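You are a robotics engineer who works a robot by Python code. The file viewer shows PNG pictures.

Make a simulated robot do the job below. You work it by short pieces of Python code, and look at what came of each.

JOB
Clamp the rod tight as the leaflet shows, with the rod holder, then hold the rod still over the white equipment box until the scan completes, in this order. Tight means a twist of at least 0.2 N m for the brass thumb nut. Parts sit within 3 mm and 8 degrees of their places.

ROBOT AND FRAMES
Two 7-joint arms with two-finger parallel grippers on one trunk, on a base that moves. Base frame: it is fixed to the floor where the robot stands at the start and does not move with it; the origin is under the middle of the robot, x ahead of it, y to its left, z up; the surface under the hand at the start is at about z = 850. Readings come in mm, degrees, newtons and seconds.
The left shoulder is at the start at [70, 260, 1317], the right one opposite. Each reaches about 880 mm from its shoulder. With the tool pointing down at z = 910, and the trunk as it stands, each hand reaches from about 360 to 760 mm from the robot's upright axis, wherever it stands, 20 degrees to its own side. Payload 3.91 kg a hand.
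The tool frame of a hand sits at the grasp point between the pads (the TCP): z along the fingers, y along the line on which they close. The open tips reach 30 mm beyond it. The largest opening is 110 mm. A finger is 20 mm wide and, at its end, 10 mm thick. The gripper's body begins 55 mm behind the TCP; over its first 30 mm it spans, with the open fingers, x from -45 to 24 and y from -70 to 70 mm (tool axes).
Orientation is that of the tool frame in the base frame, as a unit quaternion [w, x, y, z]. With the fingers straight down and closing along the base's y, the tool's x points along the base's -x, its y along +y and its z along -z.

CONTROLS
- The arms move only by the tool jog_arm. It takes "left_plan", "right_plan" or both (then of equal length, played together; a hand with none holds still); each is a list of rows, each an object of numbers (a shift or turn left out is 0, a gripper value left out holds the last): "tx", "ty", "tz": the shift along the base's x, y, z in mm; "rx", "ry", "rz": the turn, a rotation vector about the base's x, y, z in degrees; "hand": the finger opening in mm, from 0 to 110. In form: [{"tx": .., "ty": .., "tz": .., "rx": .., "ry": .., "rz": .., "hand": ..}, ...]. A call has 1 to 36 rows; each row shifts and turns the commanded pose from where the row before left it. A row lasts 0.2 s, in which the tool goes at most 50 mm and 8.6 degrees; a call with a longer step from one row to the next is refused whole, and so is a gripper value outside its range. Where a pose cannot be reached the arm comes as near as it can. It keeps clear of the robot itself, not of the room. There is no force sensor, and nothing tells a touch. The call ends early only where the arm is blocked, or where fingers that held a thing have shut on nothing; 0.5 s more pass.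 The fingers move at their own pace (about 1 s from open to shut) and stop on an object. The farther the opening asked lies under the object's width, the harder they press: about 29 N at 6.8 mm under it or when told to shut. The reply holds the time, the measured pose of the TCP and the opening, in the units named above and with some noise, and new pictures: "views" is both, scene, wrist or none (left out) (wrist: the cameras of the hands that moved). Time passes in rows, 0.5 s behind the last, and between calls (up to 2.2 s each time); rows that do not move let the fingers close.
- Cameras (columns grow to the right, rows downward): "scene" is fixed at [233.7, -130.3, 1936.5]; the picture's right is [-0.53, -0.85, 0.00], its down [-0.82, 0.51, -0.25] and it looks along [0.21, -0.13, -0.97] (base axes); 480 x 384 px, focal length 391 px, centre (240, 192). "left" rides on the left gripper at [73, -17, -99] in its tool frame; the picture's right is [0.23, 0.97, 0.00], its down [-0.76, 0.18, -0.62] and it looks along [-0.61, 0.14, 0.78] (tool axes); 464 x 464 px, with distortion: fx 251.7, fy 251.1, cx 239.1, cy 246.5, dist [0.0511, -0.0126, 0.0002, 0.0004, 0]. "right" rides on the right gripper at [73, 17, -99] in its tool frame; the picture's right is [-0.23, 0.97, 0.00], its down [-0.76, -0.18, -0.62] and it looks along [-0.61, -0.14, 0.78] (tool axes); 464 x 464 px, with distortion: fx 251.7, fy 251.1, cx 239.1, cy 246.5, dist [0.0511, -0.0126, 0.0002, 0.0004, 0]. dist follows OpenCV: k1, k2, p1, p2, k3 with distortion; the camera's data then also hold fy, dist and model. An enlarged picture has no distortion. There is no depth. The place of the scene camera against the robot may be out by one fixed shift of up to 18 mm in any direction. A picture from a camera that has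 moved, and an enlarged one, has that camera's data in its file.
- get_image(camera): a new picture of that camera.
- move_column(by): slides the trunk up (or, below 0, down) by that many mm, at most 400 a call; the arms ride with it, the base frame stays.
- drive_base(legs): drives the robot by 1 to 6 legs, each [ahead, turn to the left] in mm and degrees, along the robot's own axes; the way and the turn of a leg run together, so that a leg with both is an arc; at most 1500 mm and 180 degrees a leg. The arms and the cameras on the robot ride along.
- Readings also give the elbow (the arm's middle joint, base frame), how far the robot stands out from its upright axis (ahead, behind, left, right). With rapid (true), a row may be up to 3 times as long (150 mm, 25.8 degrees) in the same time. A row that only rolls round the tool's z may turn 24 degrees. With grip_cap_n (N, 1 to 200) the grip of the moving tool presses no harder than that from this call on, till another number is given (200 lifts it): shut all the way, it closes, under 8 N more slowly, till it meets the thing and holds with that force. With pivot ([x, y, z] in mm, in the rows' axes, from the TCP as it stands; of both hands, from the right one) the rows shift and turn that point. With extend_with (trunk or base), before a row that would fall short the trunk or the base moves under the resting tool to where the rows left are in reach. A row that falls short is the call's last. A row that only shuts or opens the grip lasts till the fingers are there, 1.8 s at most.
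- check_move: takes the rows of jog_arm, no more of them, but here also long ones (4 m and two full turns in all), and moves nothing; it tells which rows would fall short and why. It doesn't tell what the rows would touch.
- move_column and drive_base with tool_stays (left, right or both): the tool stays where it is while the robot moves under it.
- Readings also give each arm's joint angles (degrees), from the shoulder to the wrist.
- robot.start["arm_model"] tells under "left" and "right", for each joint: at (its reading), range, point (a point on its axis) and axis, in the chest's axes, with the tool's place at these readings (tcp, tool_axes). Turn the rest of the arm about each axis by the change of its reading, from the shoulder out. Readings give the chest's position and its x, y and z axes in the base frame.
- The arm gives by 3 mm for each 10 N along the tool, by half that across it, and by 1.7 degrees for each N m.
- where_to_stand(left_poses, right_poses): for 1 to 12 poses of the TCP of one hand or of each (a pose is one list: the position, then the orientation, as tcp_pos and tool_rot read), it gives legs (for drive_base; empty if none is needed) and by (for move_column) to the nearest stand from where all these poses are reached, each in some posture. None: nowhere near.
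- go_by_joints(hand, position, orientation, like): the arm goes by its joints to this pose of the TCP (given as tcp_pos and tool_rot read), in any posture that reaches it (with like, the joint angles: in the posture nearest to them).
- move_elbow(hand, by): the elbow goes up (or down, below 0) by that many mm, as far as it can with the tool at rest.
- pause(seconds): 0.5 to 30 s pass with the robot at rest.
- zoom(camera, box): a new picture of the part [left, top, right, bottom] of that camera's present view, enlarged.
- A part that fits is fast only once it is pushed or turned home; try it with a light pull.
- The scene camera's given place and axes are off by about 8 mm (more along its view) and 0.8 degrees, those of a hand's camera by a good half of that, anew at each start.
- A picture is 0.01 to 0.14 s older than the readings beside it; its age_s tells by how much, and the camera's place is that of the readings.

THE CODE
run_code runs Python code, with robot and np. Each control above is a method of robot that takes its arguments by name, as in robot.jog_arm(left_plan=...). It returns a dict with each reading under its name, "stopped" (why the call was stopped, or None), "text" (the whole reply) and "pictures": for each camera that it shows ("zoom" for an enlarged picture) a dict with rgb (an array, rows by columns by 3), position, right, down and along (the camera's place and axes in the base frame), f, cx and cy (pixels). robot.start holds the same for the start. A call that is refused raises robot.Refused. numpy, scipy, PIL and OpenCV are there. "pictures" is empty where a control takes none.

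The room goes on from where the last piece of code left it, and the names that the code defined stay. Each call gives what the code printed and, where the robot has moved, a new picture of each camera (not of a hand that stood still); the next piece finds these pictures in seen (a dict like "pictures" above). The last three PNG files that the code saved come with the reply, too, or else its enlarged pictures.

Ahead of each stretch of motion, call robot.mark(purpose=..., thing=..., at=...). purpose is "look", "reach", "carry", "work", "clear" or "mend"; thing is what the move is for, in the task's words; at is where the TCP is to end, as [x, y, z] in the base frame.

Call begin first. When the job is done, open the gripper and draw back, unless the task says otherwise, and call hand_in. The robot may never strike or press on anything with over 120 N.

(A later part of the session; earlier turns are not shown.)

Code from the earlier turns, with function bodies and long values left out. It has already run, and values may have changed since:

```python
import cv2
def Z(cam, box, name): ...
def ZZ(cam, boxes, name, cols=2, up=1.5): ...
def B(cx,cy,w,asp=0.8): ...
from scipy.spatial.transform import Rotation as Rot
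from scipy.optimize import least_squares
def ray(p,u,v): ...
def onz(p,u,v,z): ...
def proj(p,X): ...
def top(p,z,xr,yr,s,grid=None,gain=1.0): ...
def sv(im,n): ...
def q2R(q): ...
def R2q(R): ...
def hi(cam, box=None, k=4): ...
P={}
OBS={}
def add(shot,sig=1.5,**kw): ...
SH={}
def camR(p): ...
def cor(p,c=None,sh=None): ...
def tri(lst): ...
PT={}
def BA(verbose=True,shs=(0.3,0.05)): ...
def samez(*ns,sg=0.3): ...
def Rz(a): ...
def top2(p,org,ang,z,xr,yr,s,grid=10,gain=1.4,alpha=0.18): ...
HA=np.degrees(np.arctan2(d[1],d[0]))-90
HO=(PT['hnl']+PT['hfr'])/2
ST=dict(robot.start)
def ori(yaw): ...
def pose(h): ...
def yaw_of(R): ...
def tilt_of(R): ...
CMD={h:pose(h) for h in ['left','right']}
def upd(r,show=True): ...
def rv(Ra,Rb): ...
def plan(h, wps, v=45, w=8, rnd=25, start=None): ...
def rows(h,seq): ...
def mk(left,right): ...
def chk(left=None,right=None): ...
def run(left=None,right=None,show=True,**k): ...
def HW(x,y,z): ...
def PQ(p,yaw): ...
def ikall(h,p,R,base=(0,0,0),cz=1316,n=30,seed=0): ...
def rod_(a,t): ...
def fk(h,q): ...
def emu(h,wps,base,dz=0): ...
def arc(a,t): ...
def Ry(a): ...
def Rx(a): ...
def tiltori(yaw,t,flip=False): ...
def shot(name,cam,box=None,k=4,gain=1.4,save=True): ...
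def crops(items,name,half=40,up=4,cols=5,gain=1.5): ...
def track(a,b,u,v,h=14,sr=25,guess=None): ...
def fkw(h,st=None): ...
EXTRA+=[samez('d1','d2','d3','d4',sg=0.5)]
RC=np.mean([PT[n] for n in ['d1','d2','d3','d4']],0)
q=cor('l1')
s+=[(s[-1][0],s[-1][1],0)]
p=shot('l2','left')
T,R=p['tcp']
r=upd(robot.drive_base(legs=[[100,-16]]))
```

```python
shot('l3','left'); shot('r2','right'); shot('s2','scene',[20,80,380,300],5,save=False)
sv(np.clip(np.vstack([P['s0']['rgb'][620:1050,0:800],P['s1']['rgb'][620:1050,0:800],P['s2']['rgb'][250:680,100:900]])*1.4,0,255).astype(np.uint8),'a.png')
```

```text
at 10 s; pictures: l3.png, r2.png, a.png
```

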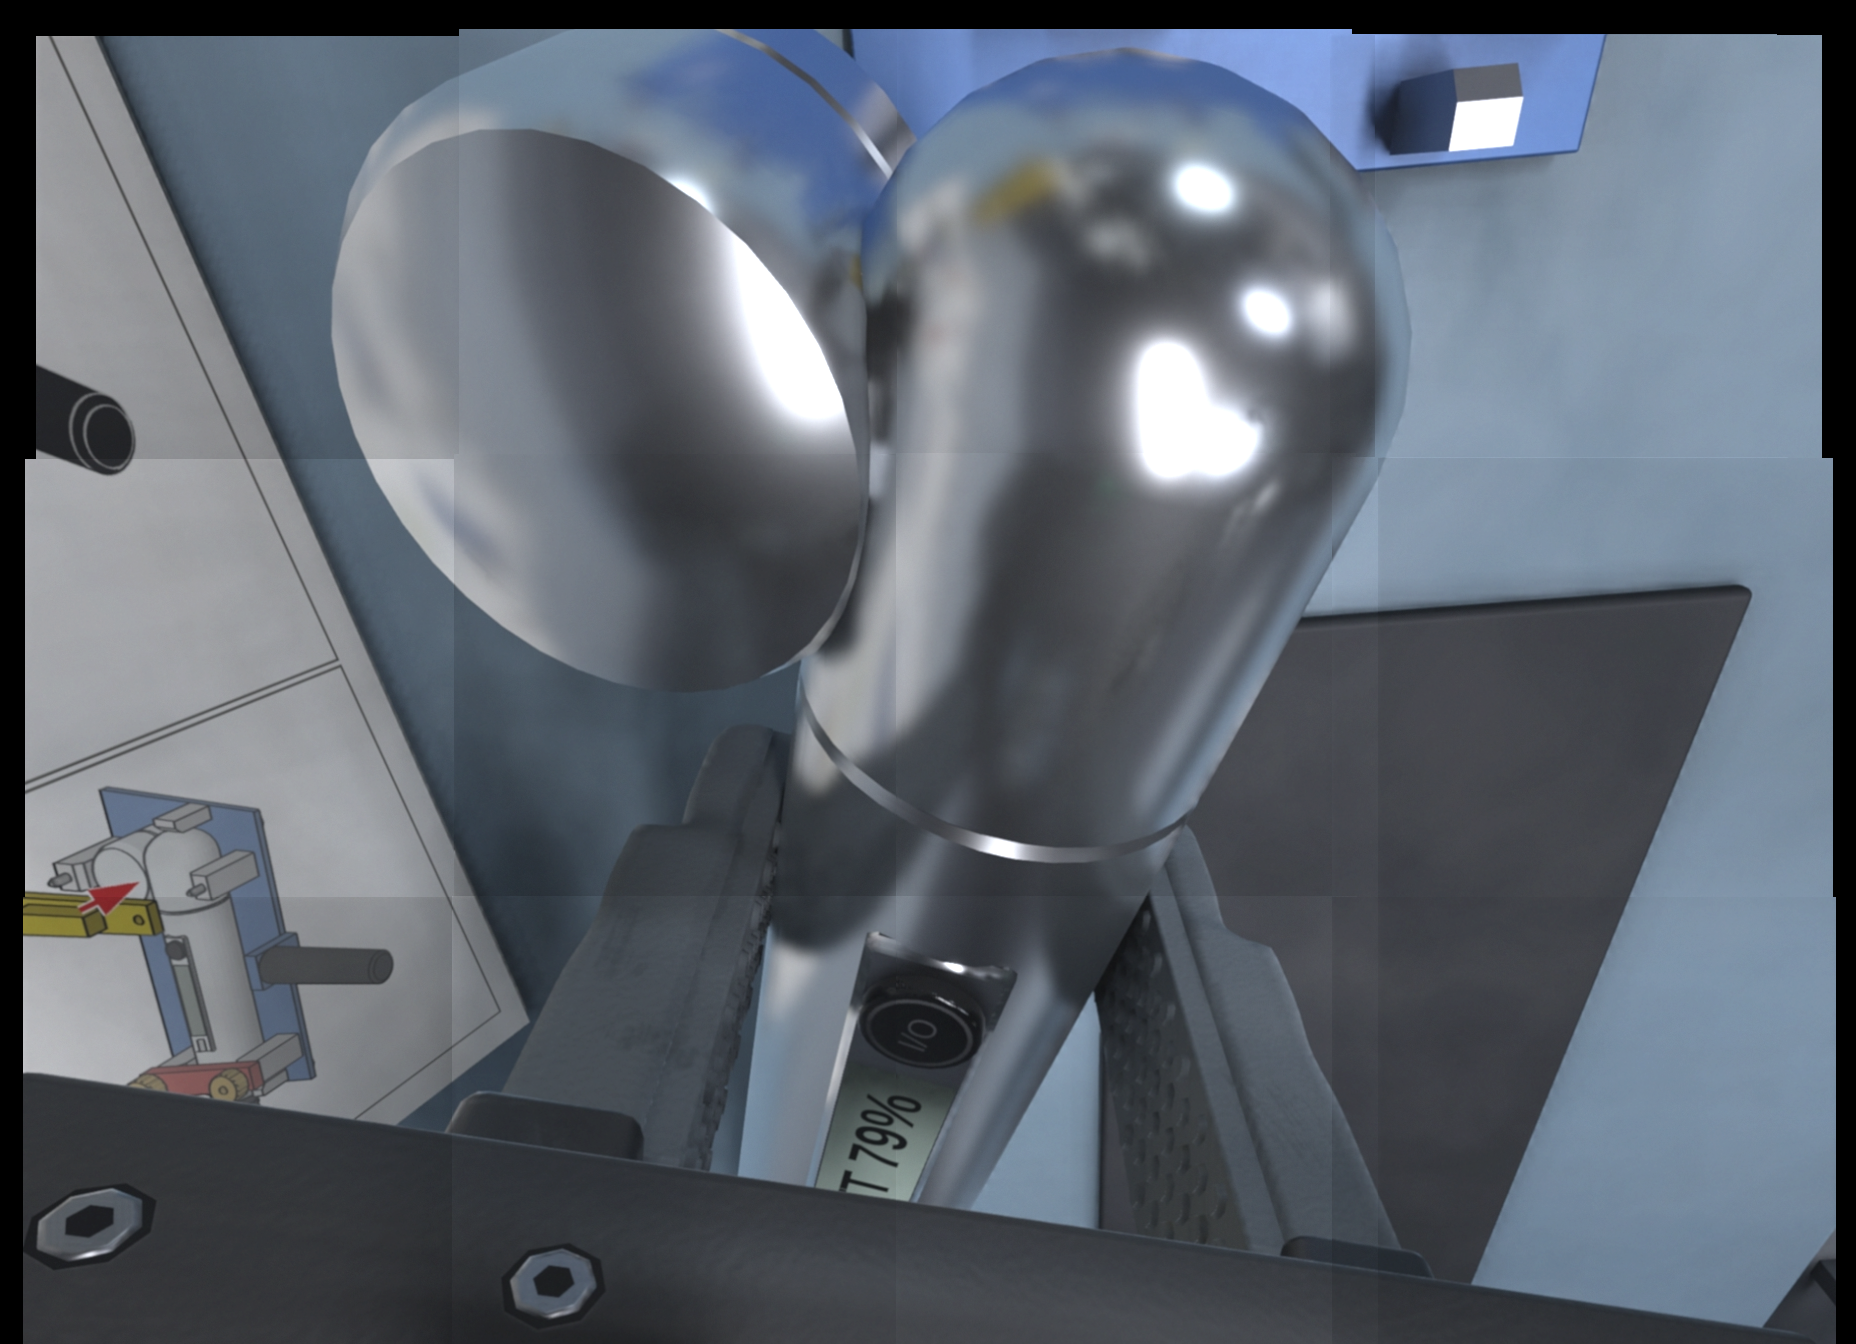

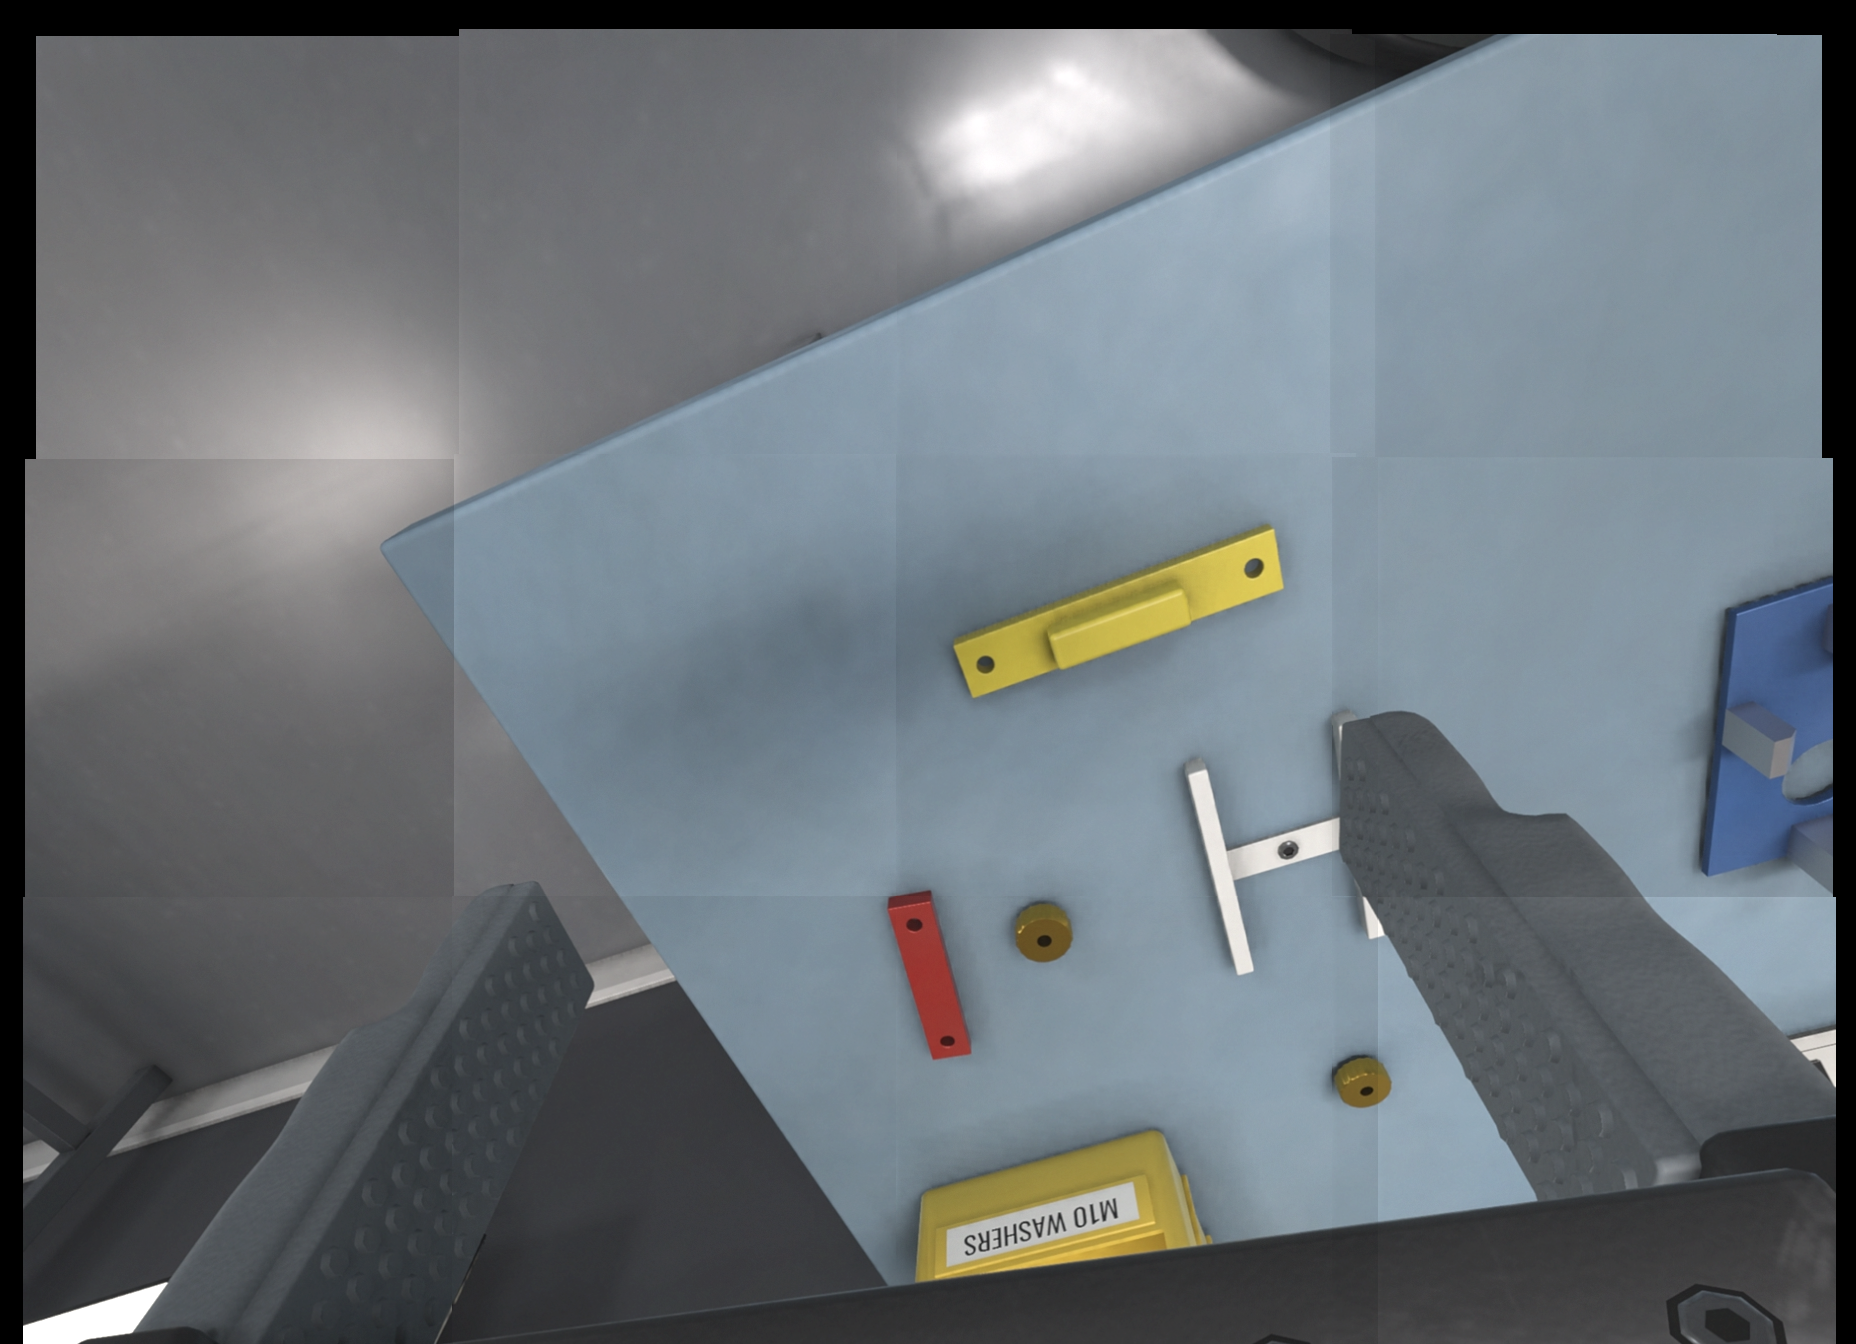

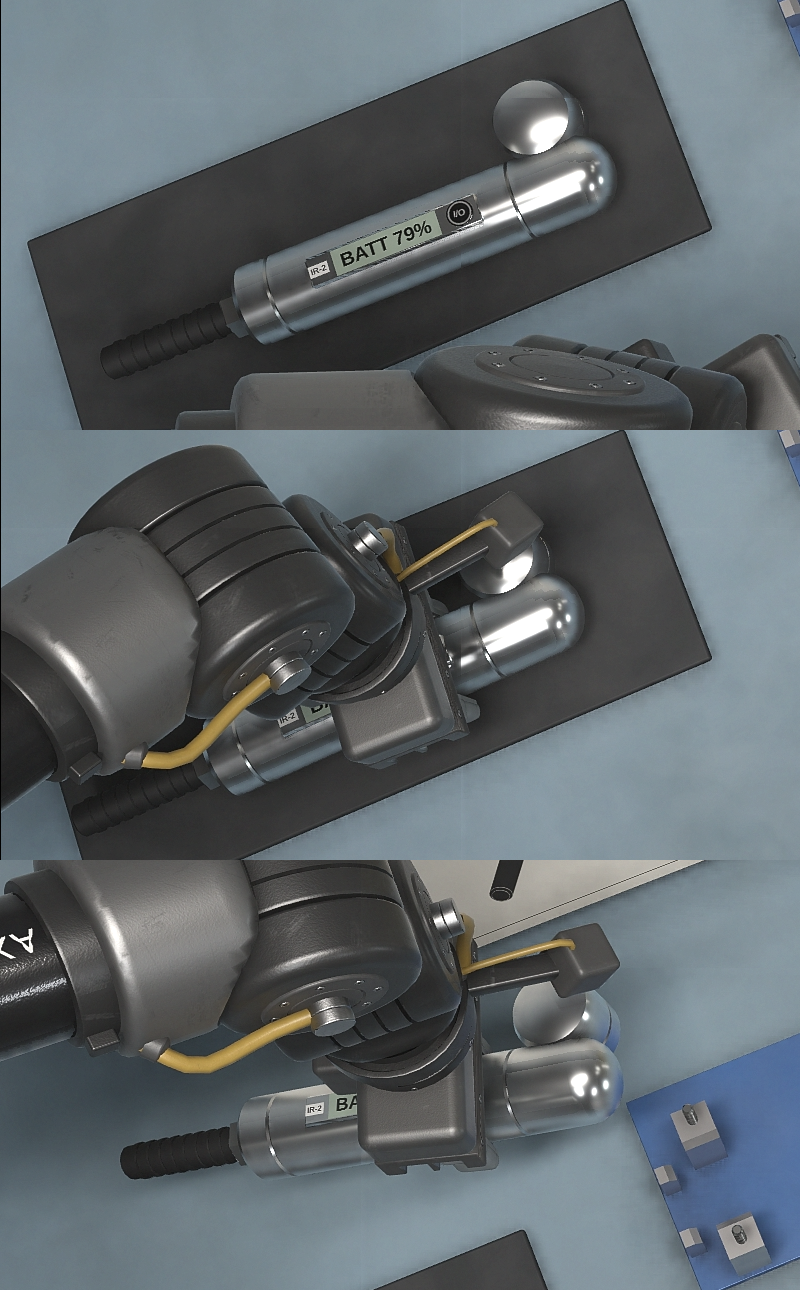

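```python
for k in [k for k in OBS if k[0]=='l2']: del OBS[k]
SH.pop('l2',None)
add('r2',1.2,yl=(1254,567.5),yr=(985.5,664),H=(1288,850),n1=(1366.5,1091),n2=(1044.5,941),rf=(947.5,1041),rn=(914.5,925),hfr=(1709,876),hnr=(1735,614),Hfr=(1245,973),Hnr=(1198,771),Hfl=(1377,937))
add('r0',1.2,yr=(431.5,309),rn=(330,567))
add('l3',2,hnl=(1578,149),leafl=(529,1021))
add('s0',leafl=(359,421))
BA(shs=(1.0,0.1))
def gridview(s,box,up,name,step=20,gain=1.5):
    im=P[s]['rgb'][box[1]:box[3],box[0]:box[2]]
    im=cv2.warpAffine(im,np.array([[up,0,0],[0,up,0]],float),(int(im.shape[1]*up),int(im.shape[0]*up)),flags=cv2.INTER_CUBIC)
    im=np.clip(im*gain,0,255).astype(np.uint8)
    if name: sv(im,name)
    return im
gridview('s2',[200,350,750,600],3,'a.png')
```

```text
l0 rms 0.7 [] [0.11, 0.06, 0.2, -0.01, 0.01, 0.04]
l1 rms 0.3 [] [0.65, 1.06, 0.49, -0.03, 0.01, 0.01]
l3 rms 0.4 [] [-0.83, -1.03, -0.6, 0.04, -0.02, -0.03]
r0 rms 0.3 [] [0.45, -0.16, 0.25, 0.02, 0.03, 0.01]
r2 rms 0.3 [] [-0.29, 0.05, -0.05, -0.0, -0.02, -0.03]
s0 rms 0.7 [('Hnr', [-0.2, 2.6]), ('hnl', [0.3, 2.6])] [0.06, -0.05, 0.05, 0.01, 0.01, -0.01]
scene [9.47, -7.7, 11.98, 0.51, 0.49, -0.43] [6.45, 7.26, 4.44, 0.38, 0.33, 0.22]
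left [-0.44, 0.77, 1.66, -0.01, -0.03, 0.25] [1.67, 1.94, 2.29, 0.23, 0.21, 0.22]
right [1.37, -1.0, 3.36, 0.28, 0.15, -0.22] [2.5, 2.52, 2.57, 0.28, 0.25, 0.23]
H [ 490.7 -521.4  856.4] [2.7 2.7 3.2]
Hfl [ 549.5 -499.9  863.3] [2.7 2.7 2.8]
Hfr [ 540.6 -559.2  863.3] [2.9 2.9 2.8]
Hnl [ 441.6 -483.9  863.3] [2.4 2.6 2.8]
Hnr [ 432.5 -542.7  863.3] [2.5 2.8 2.8]
d1 [524.   73.5 904.6] [1.5 1.2 2.8]
d2 [510.7  75.5 905. ] [1.5 1.2 2.8]
d3 [519.6 131.  905.1] [1.5 1.3 2.8]
d4 [533.  129.5 904.9] [1.6 1.3 2.8]
hfl [ 621.9 -144.9  860.4] [2.  1.8 2.6]
hfr [ 589.6 -363.7  860.3] [2.4 2.4 2.5]
hnl [ 500.1 -127.2  860.4] [1.6 1.6 2.5]
hnr [ 469.7 -346.5  860.3] [2.1 2.2 2.5]
io [515.6  62.7 906.5] [1.5 1.2 2.9]
ir [527.4 137.6 905.5] [1.6 1.4 2.9]
leaf [ 710.5 -401.6  853.9] [3.  2.6 2.7]
leafl [767.7  13.8 862.8] [2.7 2.1 3.9]
mfl [636.1 277.1 858.7] [2.3 2.2 3.2]
mfr [587.  -60.  858.7] [2.  1.6 3.2]
mnr [449.9 -39.9 858.7] [1.5 1.4 3.2]
n1 [ 640.  -529.8  867.5] [3.2 2.9 3. ]
n2 [ 476.  -633.   867.5] [2.9 3.2 3. ]
rf [ 512.3 -703.3  861.4] [3.5 3.8 4. ]
rn [ 442.2 -681.2  864.1] [3.6 3.8 4.9]
sn [ 505.8 -160.   927.5] [1.8 1.8 3. ]
yl [ 367.7 -497.1  861.6] [2.4 2.6 3.4]
yr [ 352.4 -597.7  862. ] [2.8 3.1 4.5]
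at 10 s; pictures: a.png
```

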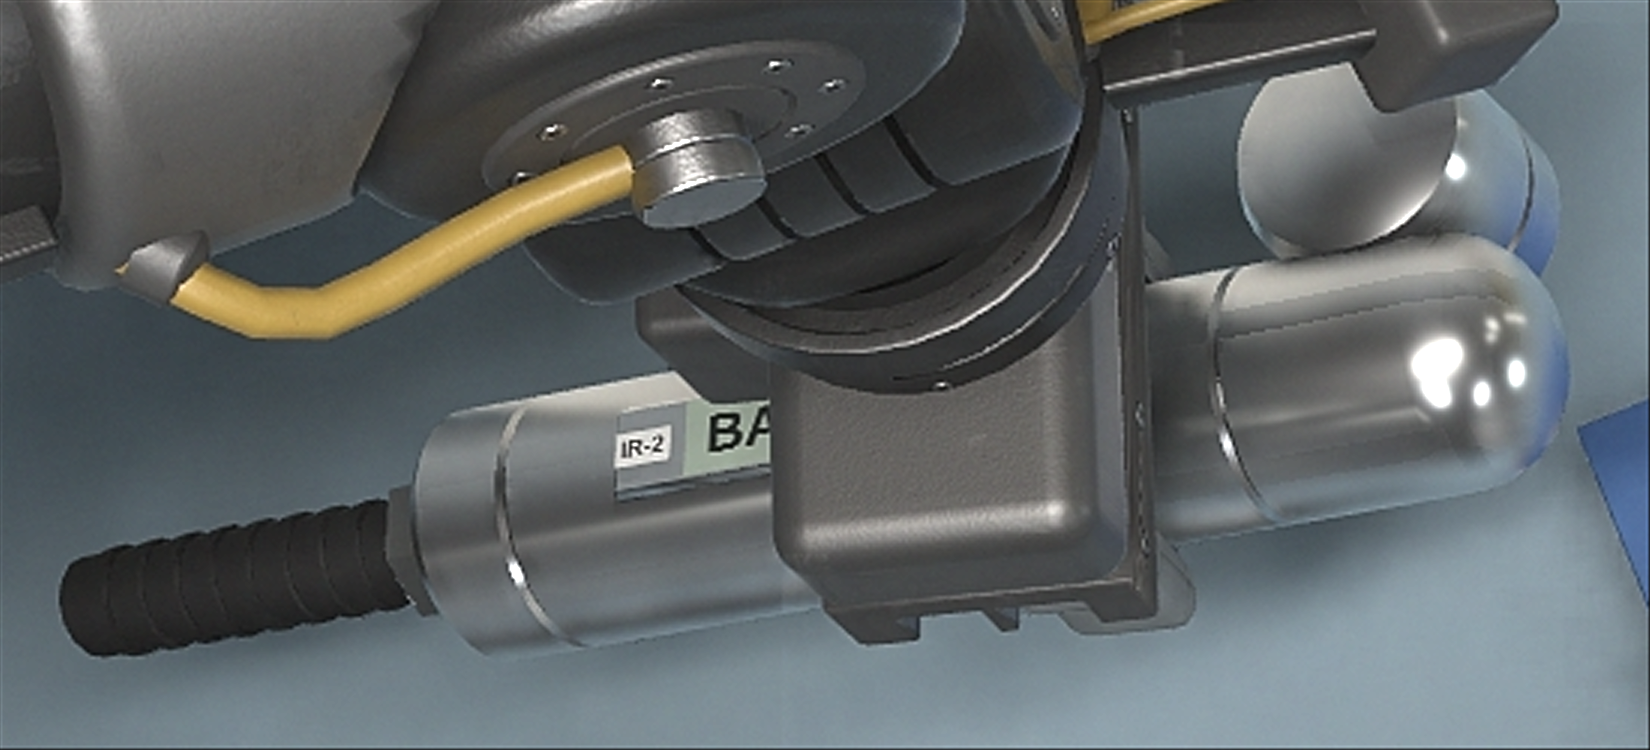

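```python
def c2(l): return [(200+u/3,350+v/3) for u,v in l]
RO={
 's0':(0,dict(pts={n:OBS[('s0',n)][:2] for n in ['d1','d2','d3','d4','io','ir']},sph=[(617.5,797),(608,822),(605,768)],cyl=[(533,858),(505,781),(298,952),(264,879)],lens=[(493,738),(531,700.5),(569,737),(531,774)])),
 'l0':(0,dict(pts={n:OBS[('l0',n)][:2] for n in ['d1','d2','d3','d4','io','ir']},sph=[(851,680),(900,627),(866,641)],cyl=[],lens=[])),
 'l1':(0,dict(pts={n:OBS[('l1',n)][:2] for n in ['d1','d2','d3','d4','io','ir']},sph=[(1220,90),(1207,35)],cyl=[(1144,398),(971,988),(897,335),(803,960)],lens=[(680,110),(720,240),(830,313),(930,265),(962,150),(935,30),(697,30)])),
 'l2':(1,dict(pts=dict(io=(955,999),d1=(875,1060),d2=(992,1077)),sph=[(1070,32),(1180,55),(1285,150),(1328,260),(950,68),(880,135)],cyl=[(1192,733),(1100,1000),(1020,1215),(800,650),(780,830),(754,1178)],lens=[(565,73),(400,160),(359,300),(400,470),(520,610),(665,653),(810,590),(871,440),(810,215),(700,110)])),
 's1':(1,dict(pts=dict(ir=(288,909)),sph=[(586,806)],cyl=[(500,868),(266,972)],lens=[])),
 'l3':(2,dict(pts=dict(io=(921,1034)),sph=[(1127,48),(1020,66),(920,135),(1250,82),(1350,165),(1410,330),(1385,455)],cyl=[(1298,620),(1197,805),(1095,990),(972,1210),(800,700),(780,830),(738,1175)],lens=[(510,128),(400,160),(332,310),(375,475),(490,615),(680,692),(800,660),(864,520),(810,320),(690,200)])),
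 's2':(2,dict(pts=dict(ir=c2([(642,447)])[0],d3=c2([(684,477)])[0]),sph=c2([(1568,370),(1540,450),(1530,272)]),cyl=c2([(1280,524),(1235,267),(585,645),(524,399)]),lens=c2([(1238,160),(1330,253),(1440,175),(1275,78)]))),
}
GN=['d1','d2','d3','d4','io','ir']
def rodgeo(g):
    r,zd,y1,y2,w,yio,zio,yir,lx,ly,lz,lr=g
    return r,dict(d1=(w,y1,zd),d2=(-w,y1,zd),d3=(-w,y2,zd),d4=(w,y2,zd),io=(0,yio,zio),ir=(0,yir,zd+.3)),np.array([lx,ly,lz]),lr
def rodres(g,ps,s,o):
    r,pts,lc,lr=rodgeo(g); T=ps[:3];R=Rot.from_rotvec(np.radians(ps[3:])).as_matrix(); q=cor(s); out=[]
    for n,uv in o['pts'].items(): out+=list(proj(q,T+R@np.array(pts[n]))-uv)
    for uv in o['sph']:
        c,d=ray(q,*uv); w=T+R@np.array([0,-79,0])-c; out.append((np.linalg.norm(np.cross(w,d))-r)/(w@d)*q['f'])
    for uv in o['cyl']:
        c,d=ray(q,*uv); n=np.cross(d,R[:,1]); n/=np.linalg.norm(n); out.append((abs((T-c)@n)-r)/np.linalg.norm(T-c)*q['f'])
    for uv in o['lens']:
        c,d=ray(q,*uv); C=T+R@lc; t=(C-c)@R[:,2]/(d@R[:,2]); out.append((np.linalg.norm(c+t*d-C)-lr)/t*q['f']*0.4)
    return np.array(out)
def rodfit(x0):
    n=(len(x0)-12)//6
    f=lambda x: np.concatenate([rodres(x[:12],x[12+6*k:18+6*k],s,o)*(0.5 if s[0]=='l' else 1) for s,(k,o) in RO.items()])
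    x=least_squares(f,x0,loss='soft_l1').x
    print('geo',x[:12])
    for s,(k,o) in RO.items(): print(s,rodres(x[:12],x[12+6*k:18+6*k],s,o))
    for k in range(n): print(k,x[12+6*k:15+6*k],'yaw,pitch,roll',Rot.from_rotvec(np.radians(x[15+6*k:18+6*k])).as_euler('ZXY',degrees=True))
    return x
RX=rodfit(np.array([22,24,-7,50,6.7,-18,26,57,36.5,-71,27,19.5, 519,84,881,0,0,-9, 519,100,881,0,0,-9, 628,-60,970,-20,0,-25.]))
```

```text
geo [ 22.   22.2  -9.9  46.3   6.8 -22.1  24.5  54.2  35.9 -70.8  15.8  19.9]
s0 [-0.3 -1.1  0.4  0.  -0.3  0.7  0.2 -0.3  0.4 -0.7  0.4  0.8 -0.3 -0.6 -0.6 -0.9  0.2 -1.7 -1.4  0.3 -0.2 -0.1  0. ]
l0 [-0.4  0.7  1.5 -0.6  0.9 -0.5 -2.2 -0.5  0.4  0.6  1.1  0.3 -0.9  1.6  2.2]
l1 [-0.3  0.8 -0.3  0.6 -0.2 -0.   0.8 -1.   0.4 -0.3 -0.7  0.6  1.4  1.1 -1.5 -0.8  0.3 -3.9  0.8 -0.2  0.5  1.2 -0.5 -0.1  0.4]
l2 [-1.2  2.   2.3  0.2  0.2 -1.2 -2.8 -3.8 -0.2  5.5  2.8  5.2 -0.2  1.6 -2.5 -2.8  0.8 -3.   0.2 -0.2 -0.3  0.   1.4 -0.4 -0.9 -0.1  1.7  1.3]
s1 [ 0.8 -4.1 -0.6  0.  -0.7]
l3 [ 0.6 -1.3 -1.5  5.  10.2 -5.3 -1.   6.4  0.8 -1.6 -0.3  0.8  1.2 -1.5  1.7  2.6 -0.4  0.2  0.1 -0.1 -0.  -0.6  0.7 -0.8 -0.1 -2.4]
s2 [-0.7 -0.3 -0.8 -0.3  0.4  2.2 -0.7  1.  -1.6 -0.6 -0.4 -0.5  1.   0.2 -1.2]
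0 [518.8  84.6 882.5] yaw,pitch,roll [-9.   0.3  0.4]
1 [521.5 100.6 883.9] yaw,pitch,roll [-6.9 -0.2  0.7]
2 [630.3 -59.7 972.6] yaw,pitch,roll [-25.4 -13.9   6.1]
at 10 s; pictures: none, as the robot has not moved
```

```python
def holder():
    global HO,HA
    d=PT['hfl']-PT['hfr']+PT['hnl']-PT['hnr']; HA=np.degrees(np.arctan2(d[1],d[0]))-90; HO=np.mean([PT[n] for n in ['hfl','hfr','hnl','hnr']],0); print(HA,HO)
holder()
def objmove(h,T,R,T2,R2,cur=None):
    p,Rh=cur or CMD[h]; D=R2@R.T
    return T2+D@(p-T),D@Rh
def rodpose(k): return RX[12+6*k:15+6*k],Rot.from_rotvec(np.radians(RX[15+6*k:18+6*k])).as_matrix()
T,R=rodpose(2)
tg=objmove('left',T,R,HW(-14,0,960),Rz(HA)); print(tg[0])
mid=objmove('left',T,R,HW(0,50,972),Rz(HA-3))
s=plan('left',[mid,tg],v=35)
c=chk(left=s+[(tg[0]-[0,0,78],tg[1],None)])
if 'every row' in c['text']:
    robot.mark(purpose='carry',thing='rod',at=list(tg[0]-[0,0,78]))
    run(left=s)
    shot('s3','scene',[20,80,380,300],5,save=False); shot('l4','left'); gridview('s3',[600,300,1200,760],2.5,'a.png')
```

```text
-8.148601681927516 [ 545.3 -245.6  860.4]
[ 525.9 -260.6  968. ]
left hand would fall short: row 6, 7, 8, 9 (row 6: joint 2, 5 at its end (1 is at the shoulder); short by 7.0 mm and 1.0 degrees; no clear posture reaches the last pose from here; it does with the tool turned by [-15.0, 2.0, -2.0] degrees about the base axes; with extend_with the robot looks for a place from which the rows are in reach)
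at 10 s; pictures: scene
```

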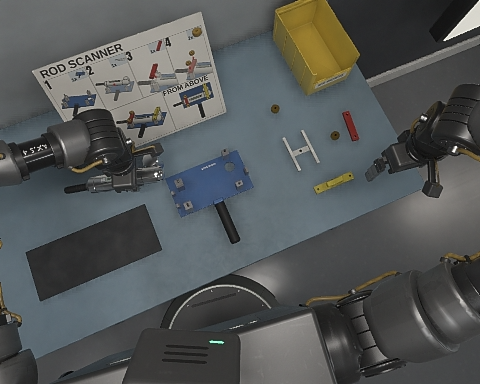

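```python
def emu2(h,wps,a,t,dz=0):
    c=np.array(ST['chest position'],float); c[2]=0; ax=np.array(ST['chest axes'][0]); hd=np.degrees(np.arctan2(ax[1],ax[0]))
    d=arc(a,t if t else 1e-6); o=c+Rz(hd)@np.array([d[0],d[1],dz]); Rb=Rz(t)
    seq=[(c+Rb.T@(np.array(p,float)-o),Rb.T@R,None) for p,R,*_ in wps]
    return robot.check_move(**{h+'_plan':rows(h,seq)})['text']
W=s+[(tg[0]-[0,0,39],tg[1]),(tg[0]-[0,0,80],tg[1]),(tg[0]-[0,5,80],Rx(6)@tg[1])]
for a,t,dz in [(0,0,-100),(0,0,80),(0,-5,0),(0,-8,0),(0,-12,0),(0,-16,0),(40,-8,0),(40,-12,0),(0,-8,-80),(0,-12,-80),(0,-12,60)]:
    print(a,t,dz,emu2('left',W,a,t,dz)[:170])
```

```text
0 0 -100 left hand would fall short: row 7, 8, 9, 10, 11 (row 7: joint 2, 5 at its end (1 is at the shoulder); short by 32.0 mm and 2.0 degrees; no clear posture reaches the last 
0 0 80 left hand would fall short: row 6, 7, 8, 9, 10, 11 (row 6: joint 2, 5 at its end (1 is at the shoulder); short by 11.0 mm and 1.0 degrees; no clear posture reaches the la
0 -5 0 left hand would fall short: row 8, 10, 11 (row 8: joint 2, 5 at its end (1 is at the shoulder); short by 17.0 mm and 1.0 degrees; no clear posture reaches the last pose f
0 -8 0 left hand would fall short: row 10, 11 (row 10: joint 2, 5 at its end (1 is at the shoulder); short by 21.0 mm and 0.0 degrees; no clear posture reaches the last pose fro
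0 -12 0 every row is in reach
0 -16 0 every row is in reach
40 -8 0 left hand would fall short: row 11 (row 11: joint 2, 5 at its end (1 is at the shoulder); short by 5.0 mm and 5.0 degrees; no clear posture reaches the last pose from her
40 -12 0 every row is in reach
0 -8 -80 left hand would fall short: row 11 (row 11: joint 2, 5 at its end (1 is at the shoulder); short by 5.0 mm and 5.0 degrees; no clear posture reaches the last pose from her
0 -12 -80 every row is in reach
0 -12 60 left hand would fall short: row 11 (row 11: joint 2 at its end (1 is at the shoulder); short by 5.0 mm and 5.0 degrees; the last pose is in reach with the trunk moved by
at 10 s; pictures: scene
```

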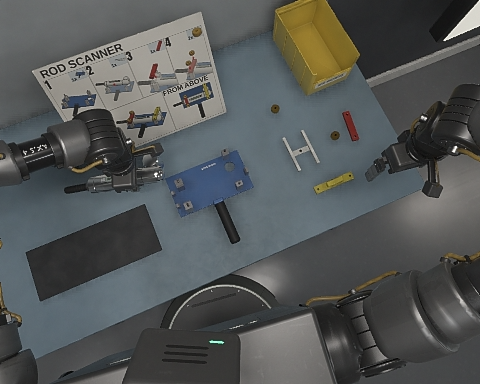

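```python
def premap(p,R,a,t):
    c=np.array(ST['chest position'],float); c[2]=0; ax=np.array(ST['chest axes'][0]); hd=np.degrees(np.arctan2(ax[1],ax[0]))
    d=arc(a,t if t else 1e-6); o=c+Rz(hd)@np.array([d[0],d[1],0]); Rb=Rz(t)
    return c+Rb.T@(p-o),Rb.T@R
def drive(legs,**k):
    r=robot.drive_base(legs=legs,**k); upd(r,False)
    for h in CMD: CMD[h]=pose(h)
    upd(r); return r
robot.mark(purpose='carry',thing='rod',at=list(tg[0]-[0,0,78]))
run(left=plan('left',[premap(tg[0]+[0,0,10],tg[1],40,-12)],v=35))
drive([[40,-12]])
shot('s3','scene',[20,80,380,300],5,save=False); shot('r3','right'); shot('l4','left'); gridview('s3',[600,300,1200,760],2.5,'a.png')
```

```text
t 11.7 stopped None chest [98.2, -13.5, 1313.9] base [96.8, -13.7, -15.7]
  left [ 528.2 -161.3  977.8] yaw 95.1 tilt [14.53, -4.88] w 42.9 err [-0.4 -1.8 -0.2] [0.0, 0.03, -0.53] q [98.0, -19.0, -121.0, 83.0, -73.0, 14.0, -60.0]
  right [ 290.5 -577.  1141.8] yaw -16.0 tilt [0.0, 0.0] w 109.9 err [1.8 0.5 0.8] [0.0, 0.0, 0.0] q [-12.0, 135.0, -12.0, 130.0, -41.0, 17.0, 138.0]
t 13.6 stopped None chest [135.9, -27.4, 1313.3] base [136.4, -31.9, -28.0]
  left [ 526.7 -259.6  978.7] yaw 83.6 tilt [13.17, -7.65] w 42.9 err [0. 0. 0.] [0.0, 0.0, 0.0] q [98.0, -18.0, -120.0, 82.0, -73.0, 14.0, -60.0]
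  right [ 205.2 -618.5 1142.1] yaw -27.9 tilt [0.0, 0.0] w 109.9 err [0. 0. 0.] [0.0, 0.0, 0.0] q [-13.0, 135.0, -12.0, 130.0, -41.0, 17.0, 138.0]
at 14 s; pictures: scene, right, left, r3.png, l4.png, a.png
```

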